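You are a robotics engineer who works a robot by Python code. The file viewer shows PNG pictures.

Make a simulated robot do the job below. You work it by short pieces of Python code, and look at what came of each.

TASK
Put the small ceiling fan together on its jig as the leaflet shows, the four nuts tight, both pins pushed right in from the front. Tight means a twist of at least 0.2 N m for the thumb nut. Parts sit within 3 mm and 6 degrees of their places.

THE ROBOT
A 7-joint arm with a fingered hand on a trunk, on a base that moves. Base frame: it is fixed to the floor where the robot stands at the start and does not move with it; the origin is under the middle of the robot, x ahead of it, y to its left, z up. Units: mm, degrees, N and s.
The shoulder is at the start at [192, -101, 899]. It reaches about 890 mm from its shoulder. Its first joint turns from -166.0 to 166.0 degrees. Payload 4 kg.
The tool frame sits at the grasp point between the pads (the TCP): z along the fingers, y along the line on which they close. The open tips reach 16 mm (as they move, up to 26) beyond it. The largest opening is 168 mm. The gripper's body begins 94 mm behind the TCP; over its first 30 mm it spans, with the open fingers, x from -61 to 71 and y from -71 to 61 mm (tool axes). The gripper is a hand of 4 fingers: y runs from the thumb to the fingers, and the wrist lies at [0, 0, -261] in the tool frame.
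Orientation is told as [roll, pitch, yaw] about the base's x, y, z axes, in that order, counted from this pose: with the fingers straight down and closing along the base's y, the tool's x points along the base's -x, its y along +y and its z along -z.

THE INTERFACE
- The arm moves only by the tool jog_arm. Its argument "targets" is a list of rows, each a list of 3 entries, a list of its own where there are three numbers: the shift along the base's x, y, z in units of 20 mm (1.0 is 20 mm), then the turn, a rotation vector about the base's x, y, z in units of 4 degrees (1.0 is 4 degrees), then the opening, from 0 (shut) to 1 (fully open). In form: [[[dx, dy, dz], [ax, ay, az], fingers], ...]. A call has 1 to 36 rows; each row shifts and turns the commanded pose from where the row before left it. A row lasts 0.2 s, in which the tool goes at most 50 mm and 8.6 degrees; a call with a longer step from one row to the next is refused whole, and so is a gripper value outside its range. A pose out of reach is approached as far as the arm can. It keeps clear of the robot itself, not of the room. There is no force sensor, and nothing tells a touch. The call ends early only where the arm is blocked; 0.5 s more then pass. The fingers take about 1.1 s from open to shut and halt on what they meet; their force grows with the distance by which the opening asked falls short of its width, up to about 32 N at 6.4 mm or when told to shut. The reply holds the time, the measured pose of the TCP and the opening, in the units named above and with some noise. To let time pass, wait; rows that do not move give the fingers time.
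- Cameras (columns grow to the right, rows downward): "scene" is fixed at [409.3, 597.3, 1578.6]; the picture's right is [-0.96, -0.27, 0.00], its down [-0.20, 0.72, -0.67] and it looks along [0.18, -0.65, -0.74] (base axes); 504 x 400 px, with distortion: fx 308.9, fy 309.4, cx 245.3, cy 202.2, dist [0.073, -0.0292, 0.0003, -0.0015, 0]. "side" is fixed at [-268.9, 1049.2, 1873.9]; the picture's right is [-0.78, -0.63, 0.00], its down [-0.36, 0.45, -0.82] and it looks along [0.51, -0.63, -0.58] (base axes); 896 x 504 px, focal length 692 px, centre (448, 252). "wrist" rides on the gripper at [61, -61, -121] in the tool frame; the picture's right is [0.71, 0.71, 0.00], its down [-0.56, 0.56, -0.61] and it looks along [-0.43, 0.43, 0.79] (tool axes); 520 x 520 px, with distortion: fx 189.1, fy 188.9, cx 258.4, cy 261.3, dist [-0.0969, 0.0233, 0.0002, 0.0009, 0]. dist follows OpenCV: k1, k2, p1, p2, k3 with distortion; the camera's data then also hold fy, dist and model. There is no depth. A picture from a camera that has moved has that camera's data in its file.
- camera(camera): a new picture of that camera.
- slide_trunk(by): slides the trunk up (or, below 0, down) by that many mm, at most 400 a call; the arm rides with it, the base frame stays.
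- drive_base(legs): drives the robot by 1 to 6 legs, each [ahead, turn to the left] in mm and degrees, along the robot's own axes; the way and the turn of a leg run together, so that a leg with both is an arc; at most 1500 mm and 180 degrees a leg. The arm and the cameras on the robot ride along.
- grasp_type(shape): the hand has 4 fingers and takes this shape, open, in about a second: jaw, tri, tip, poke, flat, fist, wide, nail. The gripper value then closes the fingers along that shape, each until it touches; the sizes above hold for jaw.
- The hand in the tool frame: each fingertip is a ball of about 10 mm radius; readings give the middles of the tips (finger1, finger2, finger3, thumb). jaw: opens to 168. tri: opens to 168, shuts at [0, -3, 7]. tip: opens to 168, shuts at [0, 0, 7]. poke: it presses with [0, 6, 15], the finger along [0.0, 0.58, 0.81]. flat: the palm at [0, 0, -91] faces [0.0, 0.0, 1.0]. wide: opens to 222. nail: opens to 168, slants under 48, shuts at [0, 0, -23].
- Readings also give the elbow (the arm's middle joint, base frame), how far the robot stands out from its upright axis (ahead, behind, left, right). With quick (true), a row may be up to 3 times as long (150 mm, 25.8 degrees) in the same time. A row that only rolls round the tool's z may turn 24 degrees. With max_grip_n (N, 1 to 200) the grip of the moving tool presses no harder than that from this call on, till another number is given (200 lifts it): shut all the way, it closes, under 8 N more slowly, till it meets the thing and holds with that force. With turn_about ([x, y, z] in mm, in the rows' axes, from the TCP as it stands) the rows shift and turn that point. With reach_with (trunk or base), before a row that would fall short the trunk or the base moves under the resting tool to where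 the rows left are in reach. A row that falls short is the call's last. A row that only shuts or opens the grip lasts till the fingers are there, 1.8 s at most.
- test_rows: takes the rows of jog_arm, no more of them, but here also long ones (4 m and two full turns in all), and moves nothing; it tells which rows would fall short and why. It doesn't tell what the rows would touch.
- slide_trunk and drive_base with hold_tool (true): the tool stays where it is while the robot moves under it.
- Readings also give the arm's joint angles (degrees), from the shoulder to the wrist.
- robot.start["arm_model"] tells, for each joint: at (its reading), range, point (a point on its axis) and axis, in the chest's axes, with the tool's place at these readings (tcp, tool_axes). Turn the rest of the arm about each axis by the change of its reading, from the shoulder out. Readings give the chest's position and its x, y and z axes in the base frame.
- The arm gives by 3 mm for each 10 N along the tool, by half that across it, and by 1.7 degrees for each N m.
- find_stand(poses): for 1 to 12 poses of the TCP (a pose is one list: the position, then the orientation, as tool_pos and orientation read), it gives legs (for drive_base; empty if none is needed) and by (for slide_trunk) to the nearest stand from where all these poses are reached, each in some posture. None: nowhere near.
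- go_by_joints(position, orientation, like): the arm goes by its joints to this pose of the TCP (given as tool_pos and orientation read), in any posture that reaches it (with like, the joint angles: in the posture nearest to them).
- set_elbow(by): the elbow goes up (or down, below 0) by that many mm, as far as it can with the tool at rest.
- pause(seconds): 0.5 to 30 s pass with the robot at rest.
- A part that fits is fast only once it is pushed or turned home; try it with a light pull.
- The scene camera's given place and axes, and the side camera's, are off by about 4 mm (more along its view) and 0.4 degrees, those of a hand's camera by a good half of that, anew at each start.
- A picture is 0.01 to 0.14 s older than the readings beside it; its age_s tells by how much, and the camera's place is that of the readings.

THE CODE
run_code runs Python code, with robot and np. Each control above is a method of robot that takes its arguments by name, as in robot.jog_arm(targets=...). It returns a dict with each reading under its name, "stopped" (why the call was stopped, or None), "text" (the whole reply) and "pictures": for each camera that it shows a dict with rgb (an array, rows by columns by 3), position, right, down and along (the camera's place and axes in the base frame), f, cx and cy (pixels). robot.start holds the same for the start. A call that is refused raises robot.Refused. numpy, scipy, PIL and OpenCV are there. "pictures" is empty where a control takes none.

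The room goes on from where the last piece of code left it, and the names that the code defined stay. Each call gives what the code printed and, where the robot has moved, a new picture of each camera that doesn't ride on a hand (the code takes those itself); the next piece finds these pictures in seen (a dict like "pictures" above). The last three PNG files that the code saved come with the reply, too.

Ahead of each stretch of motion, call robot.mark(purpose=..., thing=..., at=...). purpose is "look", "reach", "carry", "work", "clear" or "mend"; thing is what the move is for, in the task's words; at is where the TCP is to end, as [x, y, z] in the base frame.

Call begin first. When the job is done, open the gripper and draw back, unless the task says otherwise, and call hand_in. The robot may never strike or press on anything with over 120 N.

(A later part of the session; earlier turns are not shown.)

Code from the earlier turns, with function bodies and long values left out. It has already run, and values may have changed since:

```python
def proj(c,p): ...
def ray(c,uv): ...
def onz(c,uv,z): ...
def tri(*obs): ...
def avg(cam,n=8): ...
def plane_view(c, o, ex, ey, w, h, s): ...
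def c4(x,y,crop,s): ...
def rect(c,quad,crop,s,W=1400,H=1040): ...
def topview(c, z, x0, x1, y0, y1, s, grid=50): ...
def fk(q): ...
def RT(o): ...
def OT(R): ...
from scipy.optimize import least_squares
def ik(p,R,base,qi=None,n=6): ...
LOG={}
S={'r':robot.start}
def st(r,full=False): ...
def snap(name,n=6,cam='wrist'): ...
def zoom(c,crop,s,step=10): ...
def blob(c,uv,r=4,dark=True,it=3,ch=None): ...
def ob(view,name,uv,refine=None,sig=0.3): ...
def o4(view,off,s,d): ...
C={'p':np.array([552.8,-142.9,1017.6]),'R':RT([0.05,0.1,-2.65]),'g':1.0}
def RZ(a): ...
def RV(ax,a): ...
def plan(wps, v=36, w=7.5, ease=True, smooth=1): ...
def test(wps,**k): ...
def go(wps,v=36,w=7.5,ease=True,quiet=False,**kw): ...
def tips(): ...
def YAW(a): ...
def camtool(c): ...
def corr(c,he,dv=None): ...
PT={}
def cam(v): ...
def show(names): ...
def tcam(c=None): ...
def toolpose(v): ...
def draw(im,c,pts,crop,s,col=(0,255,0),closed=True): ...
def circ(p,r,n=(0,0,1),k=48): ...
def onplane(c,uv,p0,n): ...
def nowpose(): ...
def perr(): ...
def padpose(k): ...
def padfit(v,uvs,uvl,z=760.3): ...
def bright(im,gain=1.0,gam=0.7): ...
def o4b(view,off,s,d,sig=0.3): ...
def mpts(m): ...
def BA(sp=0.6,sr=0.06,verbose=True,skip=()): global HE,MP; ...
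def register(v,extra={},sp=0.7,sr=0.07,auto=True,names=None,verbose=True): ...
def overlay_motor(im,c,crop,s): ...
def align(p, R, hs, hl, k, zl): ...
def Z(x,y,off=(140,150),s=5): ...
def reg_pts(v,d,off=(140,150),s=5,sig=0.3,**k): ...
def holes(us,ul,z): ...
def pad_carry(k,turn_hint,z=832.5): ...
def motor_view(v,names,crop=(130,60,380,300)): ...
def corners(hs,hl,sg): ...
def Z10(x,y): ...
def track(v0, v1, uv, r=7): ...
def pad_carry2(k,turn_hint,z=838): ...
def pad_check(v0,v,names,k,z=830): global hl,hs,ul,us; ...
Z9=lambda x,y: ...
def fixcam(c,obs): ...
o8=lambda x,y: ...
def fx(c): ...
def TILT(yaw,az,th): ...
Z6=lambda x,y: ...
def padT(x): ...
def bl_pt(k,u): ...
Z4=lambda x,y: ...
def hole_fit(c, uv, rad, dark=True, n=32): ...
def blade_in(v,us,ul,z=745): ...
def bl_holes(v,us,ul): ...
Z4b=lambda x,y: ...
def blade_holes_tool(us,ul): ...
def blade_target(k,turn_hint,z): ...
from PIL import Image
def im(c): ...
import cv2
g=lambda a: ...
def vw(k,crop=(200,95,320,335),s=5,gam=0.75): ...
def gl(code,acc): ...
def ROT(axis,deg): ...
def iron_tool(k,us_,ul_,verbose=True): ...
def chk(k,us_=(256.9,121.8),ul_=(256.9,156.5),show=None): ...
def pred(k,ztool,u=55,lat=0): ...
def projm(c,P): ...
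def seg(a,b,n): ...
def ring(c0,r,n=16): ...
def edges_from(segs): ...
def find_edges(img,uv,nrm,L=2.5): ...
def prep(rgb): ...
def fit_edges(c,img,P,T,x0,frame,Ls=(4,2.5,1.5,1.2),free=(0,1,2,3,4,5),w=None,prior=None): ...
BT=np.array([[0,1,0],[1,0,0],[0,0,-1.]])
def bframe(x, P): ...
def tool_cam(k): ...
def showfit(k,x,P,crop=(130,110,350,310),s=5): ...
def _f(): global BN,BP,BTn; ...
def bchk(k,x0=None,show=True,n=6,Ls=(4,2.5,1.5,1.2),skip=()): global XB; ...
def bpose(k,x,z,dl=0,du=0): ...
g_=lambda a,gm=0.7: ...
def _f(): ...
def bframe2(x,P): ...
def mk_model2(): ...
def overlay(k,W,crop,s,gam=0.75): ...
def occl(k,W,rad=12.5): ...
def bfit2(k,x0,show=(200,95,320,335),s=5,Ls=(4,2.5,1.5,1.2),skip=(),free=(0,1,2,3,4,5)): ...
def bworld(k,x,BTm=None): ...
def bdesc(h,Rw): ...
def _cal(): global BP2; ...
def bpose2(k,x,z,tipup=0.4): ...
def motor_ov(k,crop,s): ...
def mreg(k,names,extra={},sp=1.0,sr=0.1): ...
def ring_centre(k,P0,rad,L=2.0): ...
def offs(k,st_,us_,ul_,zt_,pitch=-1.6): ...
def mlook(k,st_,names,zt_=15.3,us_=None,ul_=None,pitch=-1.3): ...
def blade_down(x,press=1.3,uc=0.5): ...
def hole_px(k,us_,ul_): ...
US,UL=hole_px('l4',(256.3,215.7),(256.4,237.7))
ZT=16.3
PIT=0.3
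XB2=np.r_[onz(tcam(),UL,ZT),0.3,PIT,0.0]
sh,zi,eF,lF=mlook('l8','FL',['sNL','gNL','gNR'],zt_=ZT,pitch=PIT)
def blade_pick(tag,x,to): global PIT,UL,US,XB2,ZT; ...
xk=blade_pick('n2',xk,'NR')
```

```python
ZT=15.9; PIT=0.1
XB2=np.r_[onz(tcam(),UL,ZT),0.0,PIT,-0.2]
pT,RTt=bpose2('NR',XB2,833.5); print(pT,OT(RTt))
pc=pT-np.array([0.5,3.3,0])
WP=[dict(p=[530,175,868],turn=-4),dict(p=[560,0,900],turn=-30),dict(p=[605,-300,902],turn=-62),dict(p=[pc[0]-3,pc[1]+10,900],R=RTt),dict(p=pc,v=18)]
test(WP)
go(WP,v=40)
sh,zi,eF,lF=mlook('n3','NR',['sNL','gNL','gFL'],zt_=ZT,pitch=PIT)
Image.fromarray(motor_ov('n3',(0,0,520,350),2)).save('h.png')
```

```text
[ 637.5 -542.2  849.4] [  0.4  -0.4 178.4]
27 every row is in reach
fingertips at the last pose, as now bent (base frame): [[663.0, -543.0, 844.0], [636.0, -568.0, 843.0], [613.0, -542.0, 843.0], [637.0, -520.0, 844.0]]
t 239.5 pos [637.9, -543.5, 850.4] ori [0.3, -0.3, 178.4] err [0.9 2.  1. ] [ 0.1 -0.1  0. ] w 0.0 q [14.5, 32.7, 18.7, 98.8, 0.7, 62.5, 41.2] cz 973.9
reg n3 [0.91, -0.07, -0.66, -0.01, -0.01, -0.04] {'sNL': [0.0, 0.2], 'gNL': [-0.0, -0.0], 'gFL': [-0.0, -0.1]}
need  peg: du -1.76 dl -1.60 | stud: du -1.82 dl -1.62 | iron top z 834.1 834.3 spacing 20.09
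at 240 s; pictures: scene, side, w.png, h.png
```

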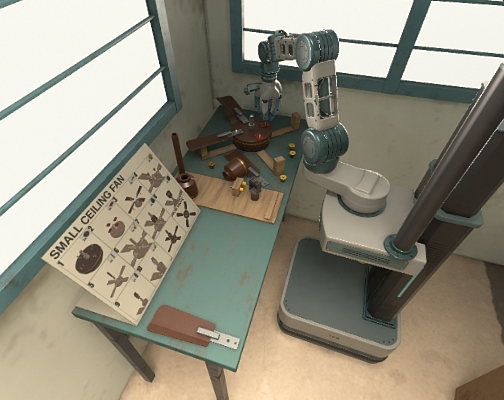

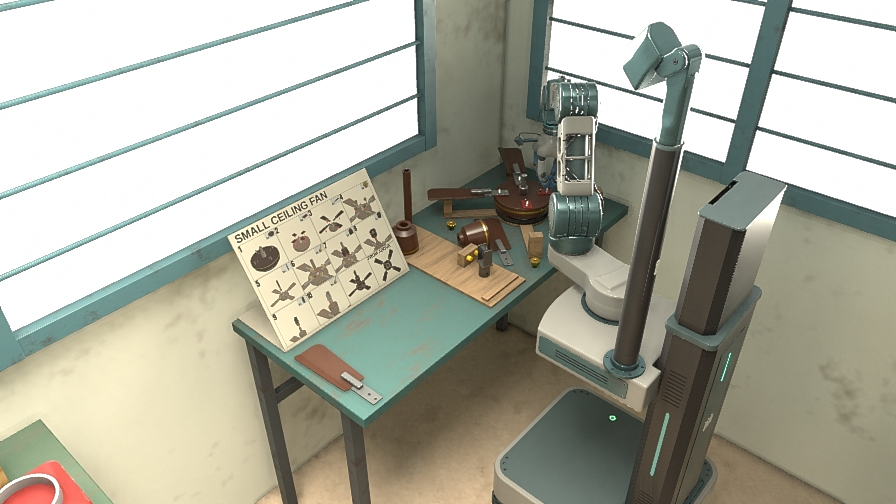

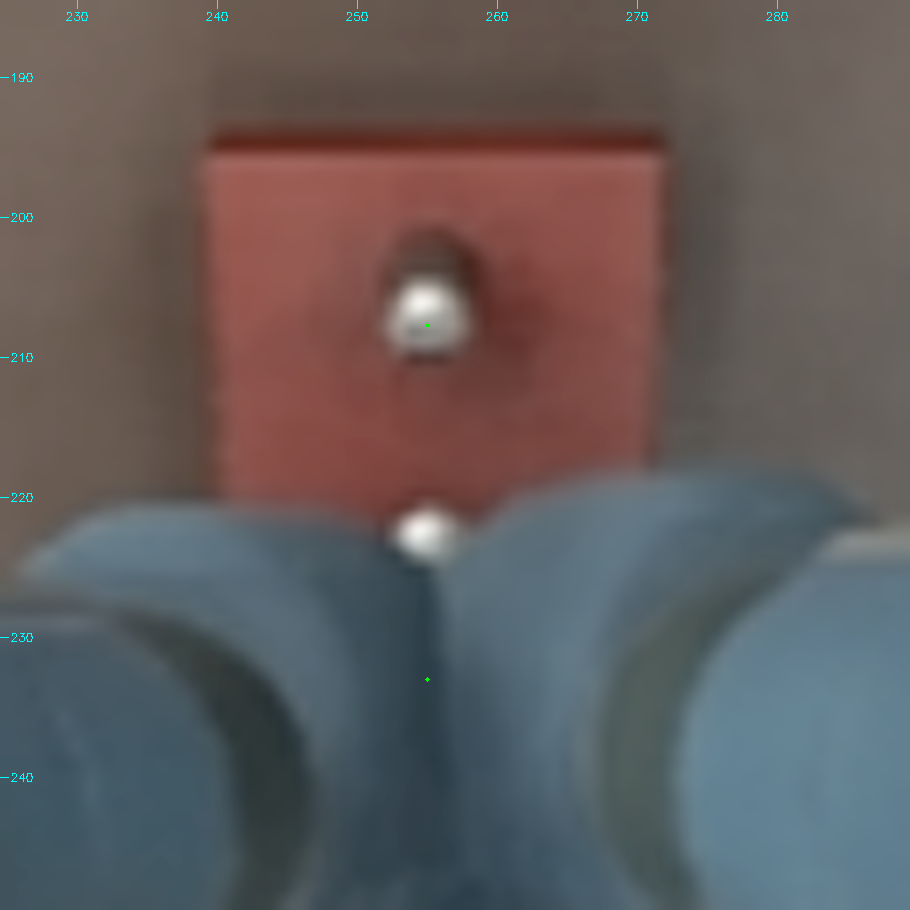

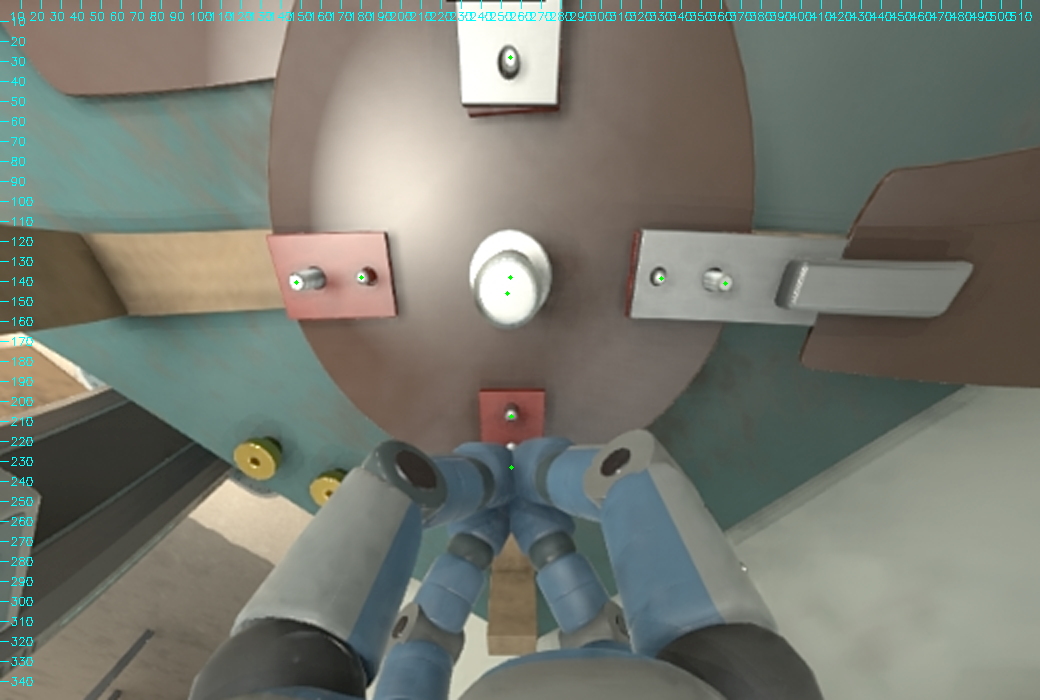

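```python
s_=snap('sd16',n=12,cam='side'); c_=snap('sc16',n=12,cam='scene')
Image.fromarray(g_(zoom(s_,(390,160,570,300),6,10))).save('s.png')
Image.fromarray(g_(zoom(c_,(160,90,320,230),7,10))).save('c.png')
print(LOG['n3']['read']['fingertips'])
```

```text
[[10.9, 0.6, 7.3], [0.3, 8.0, 7.0], [-10.1, -0.2, 8.3], [-0.3, -8.0, 8.0]]
at 240 s; pictures: s.png, c.png
```

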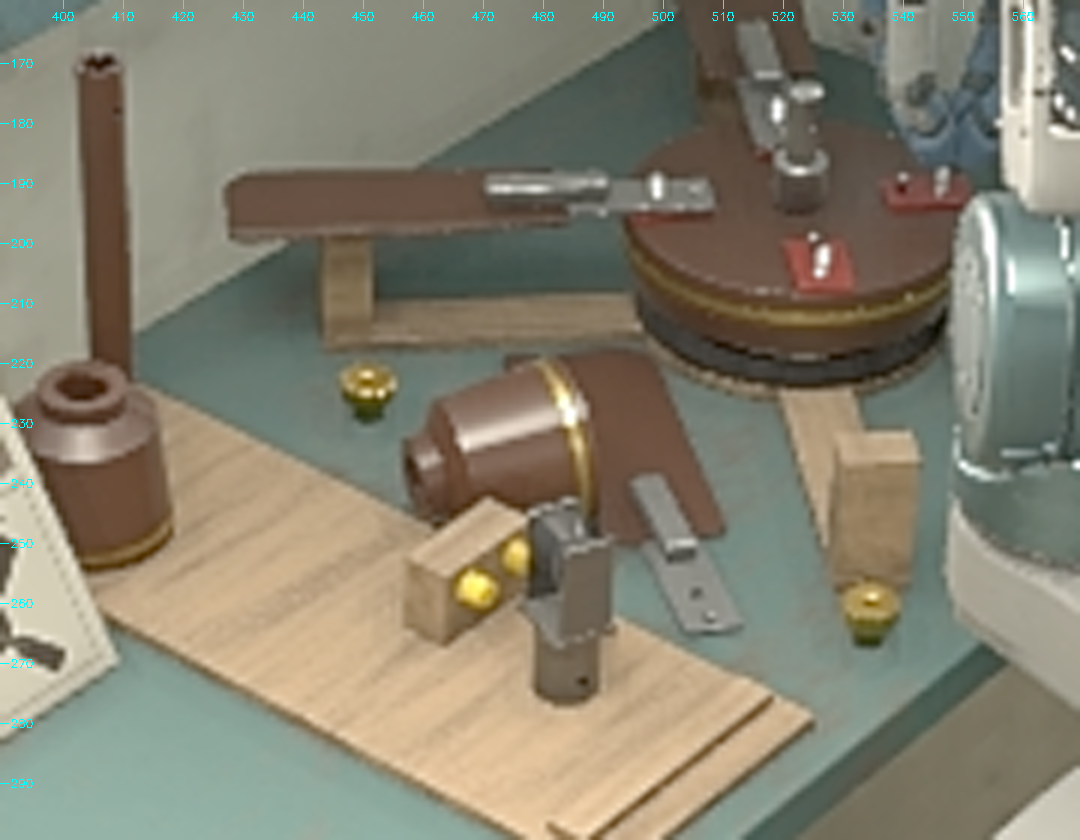

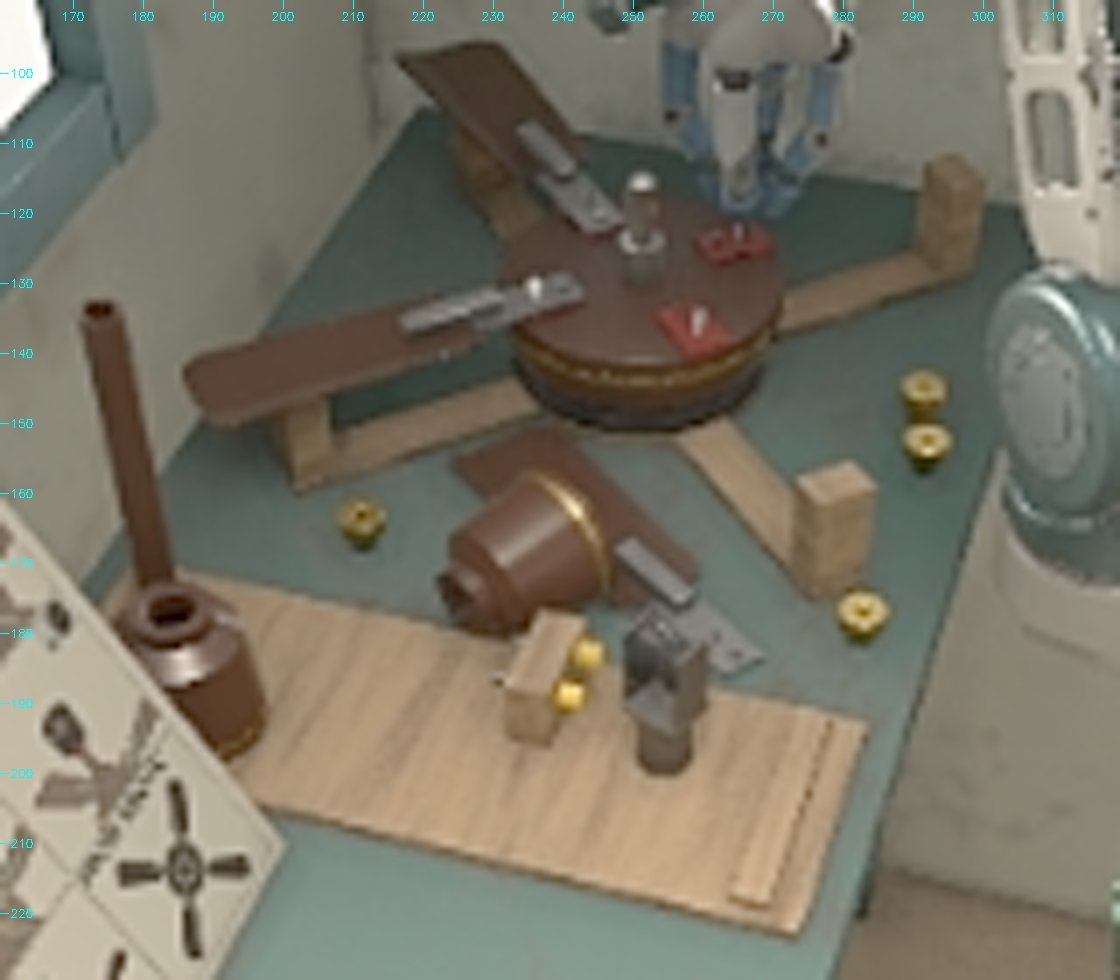

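```python
def _f():
    sd,sc=fx(LOG['sd16']),fx(LOG['sc16'])
    Zs=lambda x,y:(390+x/6-.5,160+y/6-.5); Zc=lambda x,y:(160+x/7-.5,90+y/7-.5)
    for n,(a,b) in dict(rootL=((682,634),(722,675)),rootR=((743,628),(764,660)),ribF=((645,477),(625,544)),ribN=((680,542),(683,588)),large=((696,595),(717,637)),tipL=((505,358),(453,464)),neck=((419,477),(453,597))).items():
        print(n,tri((sd,Zs(*a)),(sc,Zc(*b))))
_f()
# the cup as it stood, from older pictures
Image.fromarray(np.hstack([g_(zoom(LOG['sd14'],(385,210,465,270),11,10))])).save('s.png')
Image.fromarray(vw('k1',(300,0,520,220),5)).save('h.png')
```

```text
rootL (array([ 574.8, -234. ,  743.6]), [0.6, 0.6])
rootR (array([ 555.2, -253.1,  743.8]), [0.7, 0.7])
ribF (array([ 650. , -308.2,  758. ]), [0.1, 0.1])
ribN (array([ 610. , -282.7,  754. ]), [2.0, 2.0])
large (array([ 583.5, -257. ,  748.7]), [0.6, 0.6])
tipL (array([ 768.1, -353.6,  754.4]), [0.5, 0.5])
neck (array([ 727.8, -233.4,  764.4]), [0.2, 0.2])
at 240 s; pictures: s.png, h.png
```

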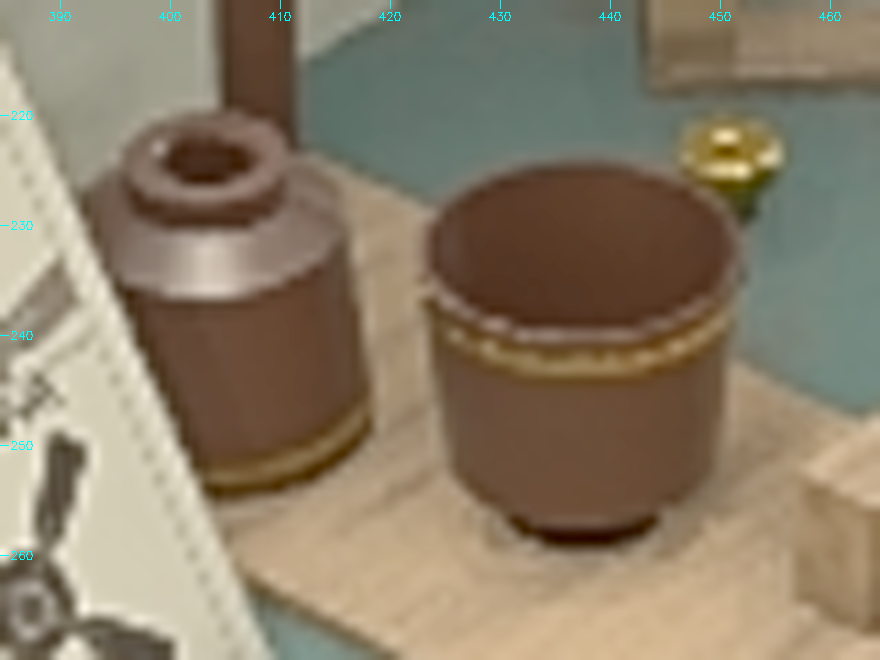

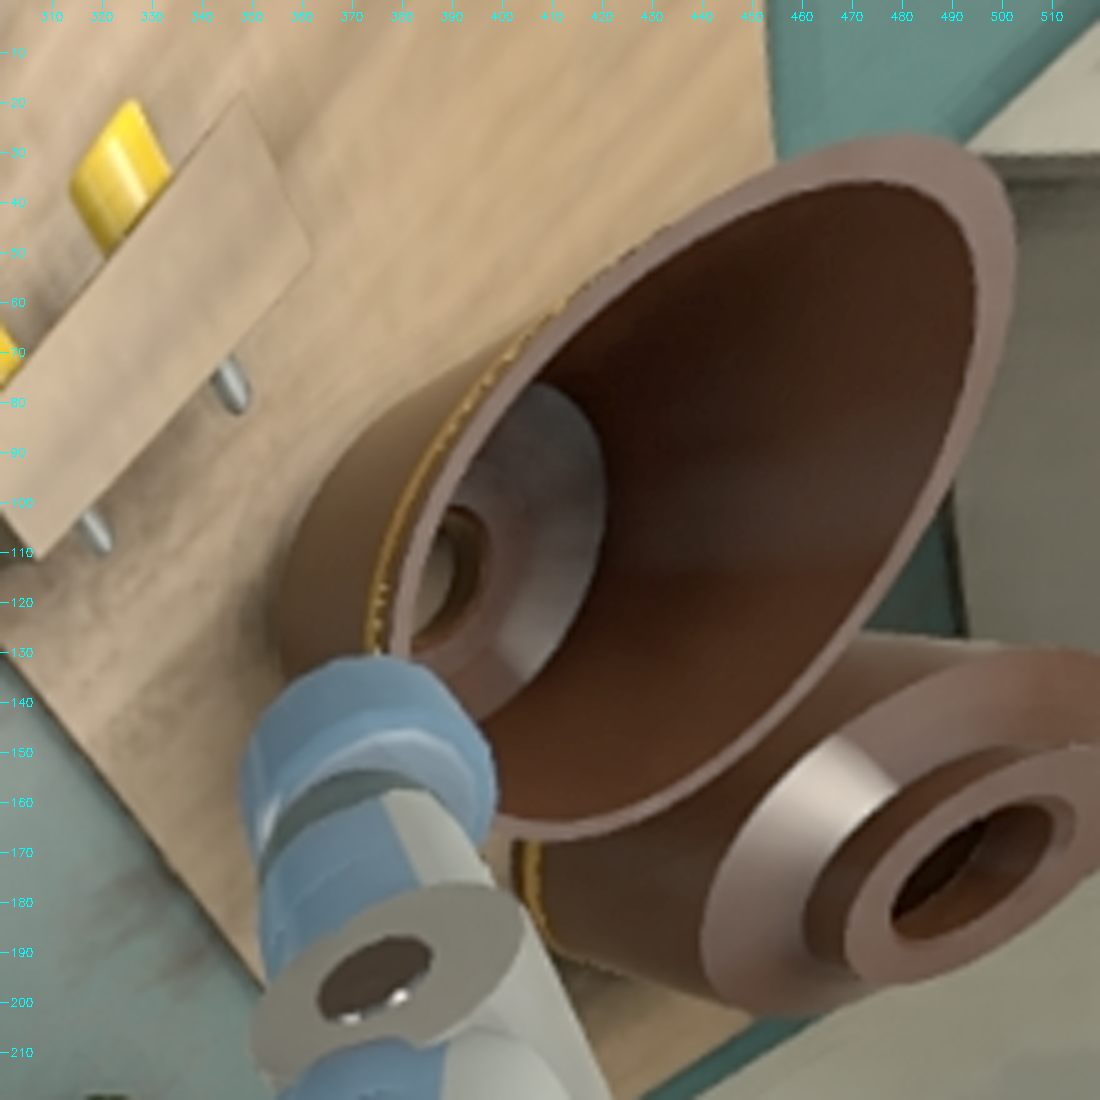

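```python
def circ_pts(c0,ax,r,n=72):
    ax=np.array(ax,float); ax/=np.linalg.norm(ax); a=np.cross(ax,[0.3,0.1,1.0] if abs(ax[2])<0.9 else [0,1,0]); a/=np.linalg.norm(a); b=np.cross(ax,a)
    t=np.linspace(0,2*np.pi,n,endpoint=False); return np.array(c0)+r*(np.outer(np.cos(t),a)+np.outer(np.sin(t),b))
def d2curve(c,W,pts):
    uv=projm(c,W); A=uv; B=np.roll(uv,-1,0); out=[]
    for q in np.atleast_2d(pts):
        t=np.clip(((q-A)*(B-A)).sum(1)/((B-A)**2).sum(1),0,1); out.append(np.linalg.norm(A+t[:,None]*(B-A)-q,axis=1).min())
    return np.array(out)
def _f():
    global CUP
    w=cam('k1'); sd=fx(LOG['sd14']); sc=fx(LOG['sc14'])
    Zw=lambda L:np.array([(300+x/5-.5,y/5-.5) for x,y in L]); Zs=lambda L:np.array([(385+x/11-.5,210+y/11-.5) for x,y in L]); Zc=lambda L:np.array([(160+x/7-.5,90+y/7-.5) for x,y in L])
    rimw=Zw([(900,133),(1000,185),(1017,270),(985,420),(900,580),(780,735),(650,820),(560,838),(392,620),(430,490),(520,355),(680,215),(790,155)])
    rims=Zs([(424,255),(470,190),(580,160),(690,190),(742,260),(680,325),(570,343),(470,318)])
    rimc=Zc([(298,603),(330,570),(385,560),(435,580),(451,612)])
    o=least_squares(lambda x:np.r_[d2curve(w,circ_pts(x[:3],[0,0,1],x[3]),rimw)*.5,d2curve(sd,circ_pts(x[:3],[0,0,1],x[3]),rims),d2curve(sc,circ_pts(x[:3],[0,0,1],x[3]),rimc)],[736,-147,831,40]); print('rim',o.x,o.fun.max())
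    cx,cy=o.x[:2]
    loww=Zw([(274,600),(290,520),(340,445),(400,395)]); lows=Zs([(447,450),(470,492),(520,520),(590,530),(660,510),(715,470)])
    o2=least_squares(lambda x:np.r_[d2curve(w,circ_pts([cx,cy,x[0]],[0,0,1],x[1]),loww),d2curve(sd,circ_pts([cx,cy,x[0]],[0,0,1],x[1]),lows)],[765,34]); print('low',o2.x,o2.fun.max())
    ns=Zs([(507,515),(540,537),(585,545),(630,538),(660,517)])
    o3=least_squares(lambda x:d2curve(sd,circ_pts([cx,cy,x[0]],[0,0,1],x[1]),ns),[746,20]); print('neck',o3.x,o3.fun.max())
    # lower canopy
    tw=Zw([(845,915),(870,860),(950,790),(1060,745),(880,980),(960,970),(1060,915)]); ts=Zs([(126,155),(160,120),(210,112),(265,125),(290,160),(250,195),(200,203),(150,190)])
    o4=least_squares(lambda x:np.r_[d2curve(w,circ_pts(x[:3],[0,0,1],x[3]),tw)*.5,d2curve(sd,circ_pts(x[:3],[0,0,1],x[3]),ts)],[838,-125,823,20]); print('can top',o4.x,o4.fun.max())
    hw=Zw([(892,920),(920,865),(980,818),(1040,797),(1075,818),(1040,880),(970,930),(915,940)])
    o5=least_squares(lambda x:d2curve(w,circ_pts([x[0],x[1],o4.x[2]],[0,0,1],x[2]),hw),[838,-125,11]); print('can hole',o5.x,o5.fun.max())
    sw=Zw([(703,930),(725,850),(790,770),(900,695),(1020,648),(720,990)]); ss=Zs([(120,275),(200,298),(290,280),(345,230)])
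    o6=least_squares(lambda x:np.r_[d2curve(w,circ_pts([*o4.x[:2],x[0]],[0,0,1],x[1]),sw)*.5,d2curve(sd,circ_pts([*o4.x[:2],x[0]],[0,0,1],x[1]),ss)],[805,33]); print('can shoulder',o6.x,o6.fun.max())
    bs=Zs([(200,495),(260,492),(330,470),(372,425)]); bw=Zw([(513,850),(520,900),(548,950)])
    o7=least_squares(lambda x:np.r_[d2curve(w,circ_pts([*o4.x[:2],x[0]],[0,0,1],x[1]),bw),d2curve(sd,circ_pts([*o4.x[:2],x[0]],[0,0,1],x[1]),bs)],[746,36]); print('can bottom',o7.x,o7.fun.max())
_f()
Image.fromarray(np.hstack([g_(zoom(LOG['sd16'],(450,210,510,260),11,10)),g_(zoom(LOG['sc16'],(210,145,270,195),11,10))])).save('s.png')
```

```text
rim [ 738.6 -149.9  826.1   41. ] 0.9899439198772347
low [767.8  36.7] 1.2540661590382458
neck [752.   21.1] 0.10346963505477776
can top [ 836.4 -122.6  827.3   21.5] 0.7659532131679273
can hole [ 836.2 -122.5   12.8] 0.5687329878510796
can shoulder [808.5  34.2] 0.43892370045165763
can bottom [752.8  41.8] 0.6884702547320066
at 240 s; pictures: s.png
```

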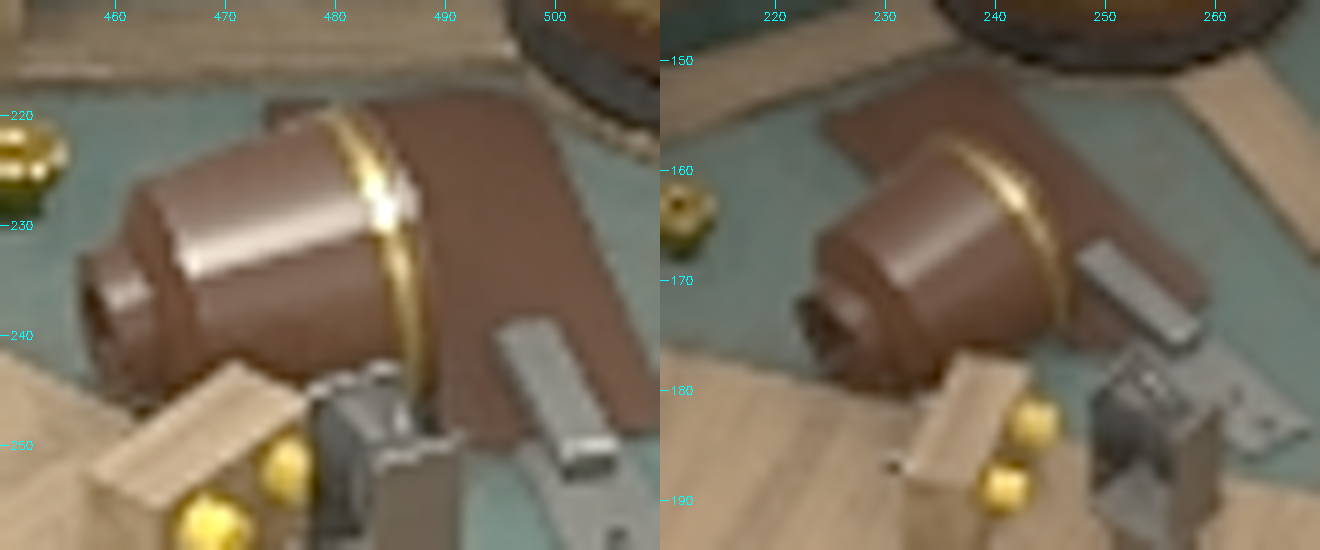

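```python
def axv(az,el): az,el=np.radians([az,el]); return np.array([np.cos(el)*np.cos(az),np.cos(el)*np.sin(az),np.sin(el)])
PROF={'neck':(0,21.3),'sh':(19,34.8),'gold':(73.5,41),'rim':(80,41)}
def _f():
    global CUPX
    sd,sc=fx(LOG['sd16']),fx(LOG['sc16'])
    Zs=lambda L:np.array([(450+x/11-.5,210+y/11-.5) for x,y in L]); Zc=lambda L:np.array([(210+(x-660)/11-.5,145+y/11-.5) for x,y in L])
    obs=[(sd,'gold',Zs([(328,112),(355,145),(380,205),(400,270),(412,330),(420,385)])),(sc,'gold',Zc([(945,142),(985,163),(1018,200),(1045,245),(1060,290),(1060,315)])),
         (sd,'sh',Zs([(143,187),(165,220),(187,275),(198,330),(200,370)])),(sc,'sh',Zc([(835,222),(870,248),(898,285),(920,335),(925,375)])),
         (sd,'neck',Zs([(85,255),(79,290),(95,350),(112,300)])),(sc,'neck',Zc([(795,305),(805,340),(835,368),(845,325)]))]
    def res(x):
        a=axv(x[3],x[4]); return np.concatenate([d2curve(c,circ_pts(x[:3]+a*PROF[n][0],a,PROF[n][1]),P) for c,n,P in obs])
    o=least_squares(res,[728,-233,768,-125,12]); CUPX=o.x; a=axv(*o.x[3:]); print(o.x,np.round(o.fun.max(),2),'rim centre',o.x[:3]+80*a)
_f()
```

```text
[ 722.8 -222.9  771.5 -127.4    6.9] 0.92 rim centre [ 674.6 -285.9  781.1]
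at 240 s; pictures: none, as the robot has not moved
```

```python
robot.mark(purpose='mend',thing='upper canopy',at=[682,-276,787])
go([dict(d=[-4,6,45]),dict(p=[645,-440,897],R=YAW(-165),g=30),dict(p=[682,-280,875],R=YAW(-127.4),g=130)],v=42,max_grip_n=15)
r=robot.grasp_type(shape='tip'); S['r']=r; C['g']=1.0
snap('o1',n=10)
def cup_ov(k,x,crop,s):
    a=vw(k,crop,s).copy(); c=cam(k); ax=axv(x[3],x[4])
    for n,(h,r_) in PROF.items():
        for q in projm(c,circ_pts(x[:3]+ax*h,ax,r_)): cv2.circle(a,(int(round((q[0]+.5-crop[0])*s)),int(round((q[1]+.5-crop[1])*s))),1,(0,255,0),-1)
    return a
Image.fromarray(cup_ov('o1',CUPX,(100,60,400,340),4)).save('h.png'); print(toolpose('o1')[0])
```

```text
t 242.1 pos [685.6, -274.9, 876.3] ori [-0.1, -0.2, -127.2] err [3.6 5.1 1.3] [-0.1  0.2  0.2] w 131.1 q [-6.2, 20.3, -0.5, 118.1, 0.3, 62.7, 20.2] cz 973.9
[ 683.8 -275.8  876.6]
at 243 s; pictures: scene, side, h.png
```

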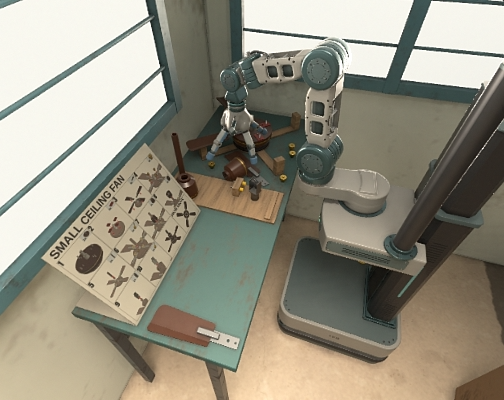

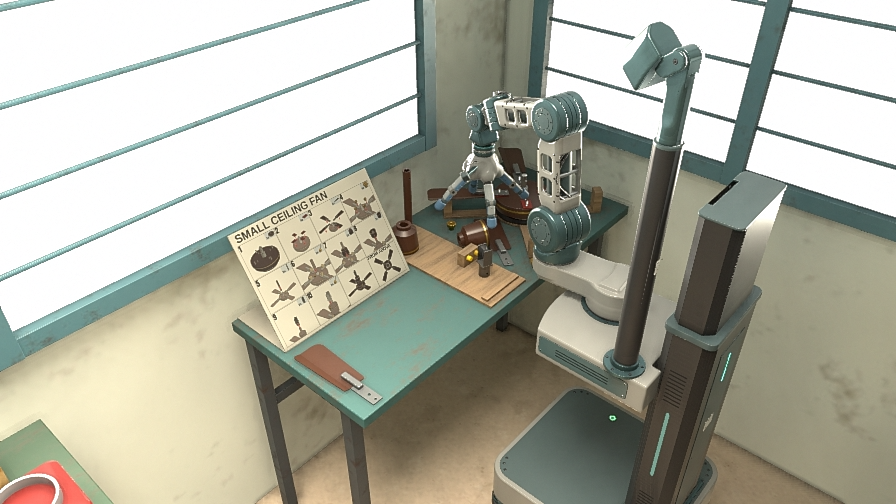

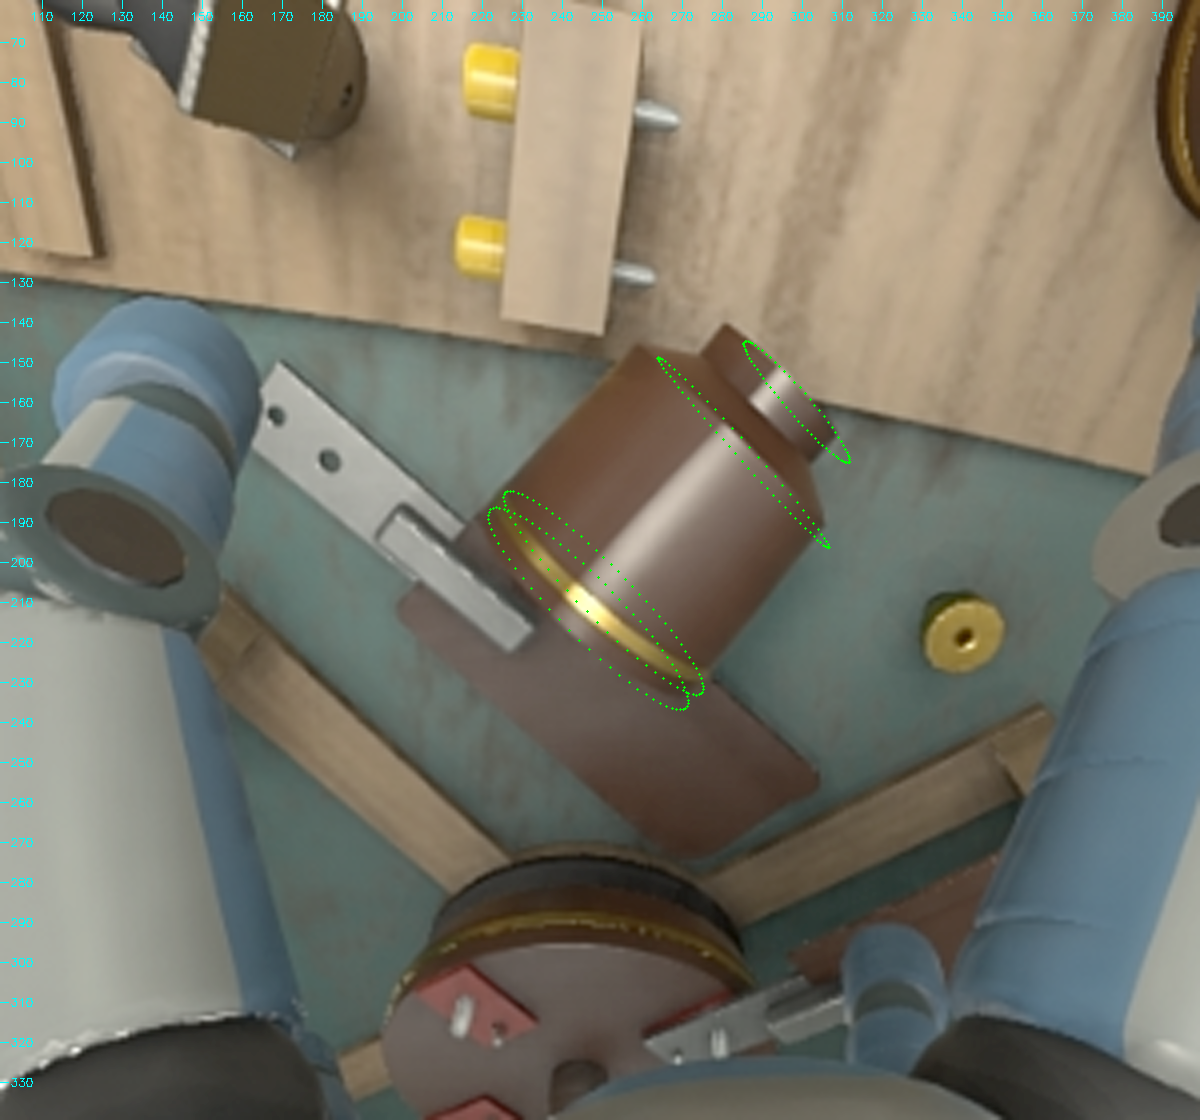

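```python
def _f():
    global CUPX
    w=cam('o1'); sd,sc=fx(LOG['sd16']),fx(LOG['sc16'])
    Zw=lambda L:np.array([(100+x/4-.5,60+y/4-.5) for x,y in L])
    Zs=lambda L:np.array([(450+x/11-.5,210+y/11-.5) for x,y in L]); Zc=lambda L:np.array([(210+(x-660)/11-.5,145+y/11-.5) for x,y in L])
    obs=[(sd,'gold',Zs([(328,112),(355,145),(380,205),(400,270),(412,330),(420,385)]),.6),(sc,'gold',Zc([(945,142),(985,163),(1018,200),(1045,245),(1060,290),(1060,315)]),.6),
         (sd,'sh',Zs([(143,187),(165,220),(187,275),(198,330),(200,370)]),.6),(sc,'sh',Zc([(835,222),(870,248),(898,285),(920,335),(925,375)]),.6),
         (w,'gold',Zw([(510,520),(545,563),(590,607),(640,648),(698,683)]),1),(w,'neck',Zw([(725,323),(785,368),(833,425)]),1),(w,'sh',Zw([(640,345),(735,432),(826,520)]),1)]
    def res(x):
        a=axv(x[3],x[4]); R_=[d2curve(c,circ_pts(x[:3]+a*PROF[n][0],a,PROF[n][1]),P)*k for c,n,P,k in obs]
        # silhouette corners
        for n,P in (('neck',[(725,323),(835,426)]),('sh',[(640,345),(826,520)])):
            uv=projm(w,circ_pts(x[:3]+a*PROF[n][0],a,PROF[n][1],360)); d=np.array([.72,.69]); s_=uv@d; q=Zw(P)@d
            R_.append(np.array([s_.min()-q[0],s_.max()-q[1]])*2)
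        return np.concatenate(R_)
    o=least_squares(res,CUPX); CUPX=o.x; a=axv(*o.x[3:]); print(o.x,np.round(np.abs(o.fun).max(),2),'rim centre',o.x[:3]+80*a,'pinch',o.x[:3]+68*a)
    x=bfit2 and None
    c=tool_cam('o1'); xb=fit_edges(c,prep(c['rgb']),BP[np.isin(BN,['root','small','bR','ribR','ribF'])],BTn[np.isin(BN,['root','small','bR','ribR','ribF'])],np.r_[onz(tcam(),(182,174.6),132),0,0,0],bframe,free=(0,1,5))[0]
    print(bdesc(*bworld('o1',xb,BT)))
    for n,uv,z in (('pin1 head front',(466,82),779),('pin1 head back',(519,86),779),('pin1 tip',(679,120),779),('pin2 head front',(457,244),779),('pin2 head back',(505,248),779),('pin2 tip',(656,276),779),('nutC',(964,637),761.6),('block',(502,318),790),('block',(603,335),790)):
        print(n,onz(w,Zw([uv])[0],z))
_f()
Image.fromarray(cup_ov('o1',CUPX,(150,100,350,280),6)).save('h.png')
```

```text
[ 717.6 -218.2  767.4 -122.1    7.3] 2.93 rim centre [ 675.3 -285.4  777.5] pinch [ 681.7 -275.3  776. ]
hole [ 584.8 -262.1  744.9] angle -37.7 pitch(tip up) -0.1 roll(left up) -0.2
pin1 head front [ 633.3 -166.6  779. ]
pin1 head back [ 644.9 -165.9  779. ]
pin1 tip [ 680.7 -167.3  779. ]
pin2 head front [ 631.9 -197.6  779. ]
pin2 head back [ 643.4 -197.1  779. ]
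pin2 tip [ 680.2 -198.4  779. ]
nutC [ 800.6 -286.7  761.6]
block [ 645.  -211.3  790. ]
block [ 669.2 -212.   790. ]
at 243 s; pictures: h.png
```

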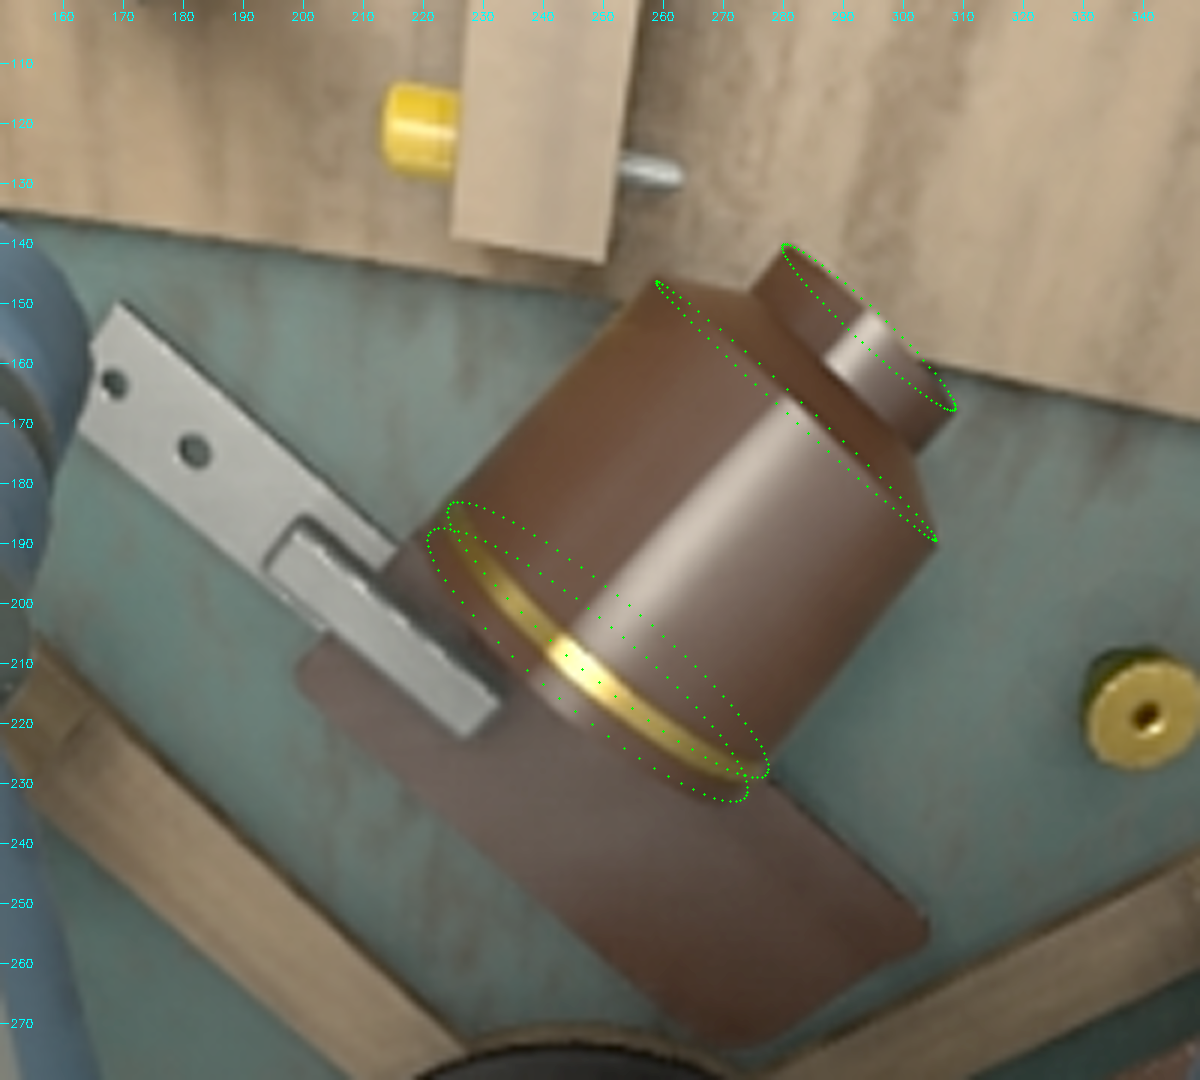

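```python
d_=np.array([681.3,-273.8,787.5])-toolpose('o1')[0]
go([dict(d=[d_[0],d_[1],-35],R=YAW(-122),g=108,n=4),dict(d=[0,0,d_[2]+35],g=104,n=5)],max_grip_n=15)
snap('o2',n=6); Image.fromarray(cup_ov('o2',CUPX,(100,60,420,360),3)).save('h.png'); print(toolpose('o2')[0],LOG['o2']['read']['fingertips'])
```

```text
t 245.4 pos [680.5, -273.9, 786.2] ori [-0.2, -0.1, -122.0] err [1.  4.1 0.3] [ 0.   0.2 -0. ] w 103.7 q [-5.5, 19.6, 8.5, 127.6, 0.0, 44.2, 15.2] cz 973.9
[ 679.1 -275.9  787.5] [[124.7, 0.1, -12.7], [-0.1, 60.9, 6.7], [-124.2, 0.4, -13.6], [0.6, -60.5, 7.4]]
at 245 s; pictures: scene, side, h.png
```

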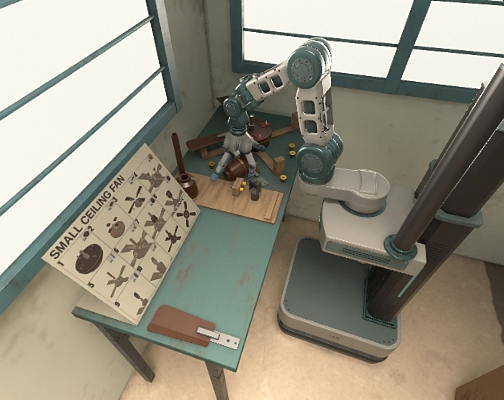

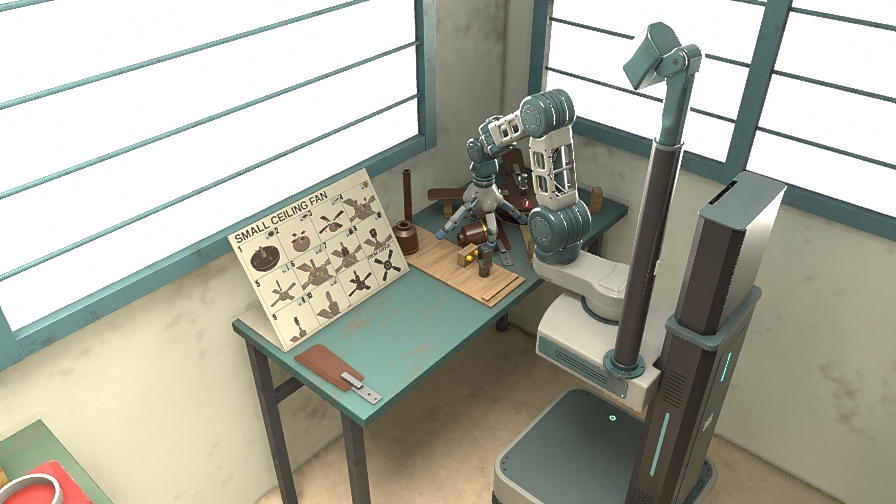

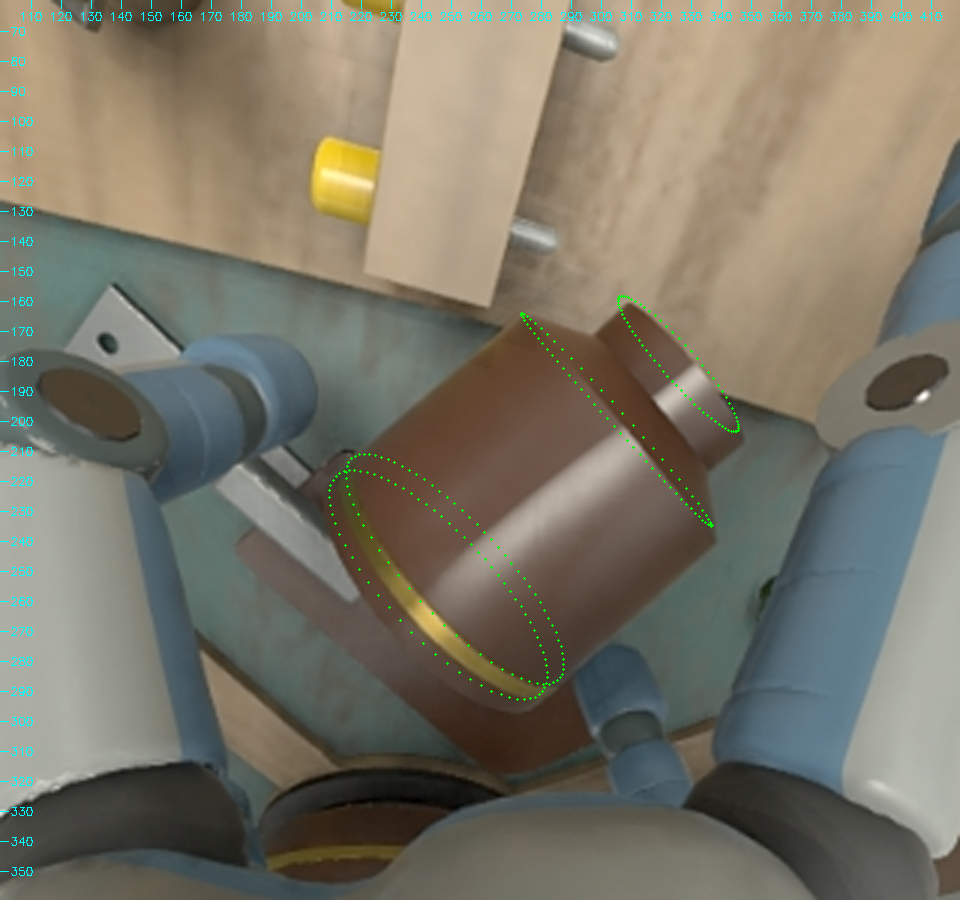

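```python
go([dict(g=0,n=1),dict(g=0,n=6)],ease=False,max_grip_n=5)
print(S['r']['fingertips'])
an=-axv(-122,0)
go([dict(d=an*4+[0,0,22],n=3),dict(d=an*22+[0,0,20],n=4)],ease=False)
snap('o3',n=6); s_=snap('sd17',n=6,cam='side')
Image.fromarray(vw('o3',(100,60,420,360),3)).save('h.png'); Image.fromarray(g_(zoom(s_,(420,150,550,280),7,10))).save('s.png'); print(LOG['o3']['read']['fingertips'])
```

```text
t 248.2 pos [680.5, -274.2, 786.0] ori [-0.1, -0.1, -122.0] err [1.  3.8 0.1] [-0.   0.1 -0. ] w 72.9 q [-5.5, 19.6, 8.5, 127.7, 0.0, 44.1, 15.2] cz 973.9
[[101.5, 0.5, 2.9], [0.3, 47.0, 7.3], [-102.0, 0.8, 3.1], [-0.4, -45.7, 6.8]]
t 250.0 pos [694.1, -252.5, 829.2] ori [-0.1, -0.1, -122.0] err [0.8 3.4 1.3] [-0.   0.1 -0. ] w 71.4 q [-7.9, 18.4, 4.9, 122.1, 0.1, 53.2, 18.8] cz 973.9
[[101.5, 0.5, 2.9], [0.0, 44.7, 5.8], [-102.0, 0.8, 3.1], [0.6, -44.6, 5.7]]
at 250 s; pictures: scene, side, h.png, s.png
```

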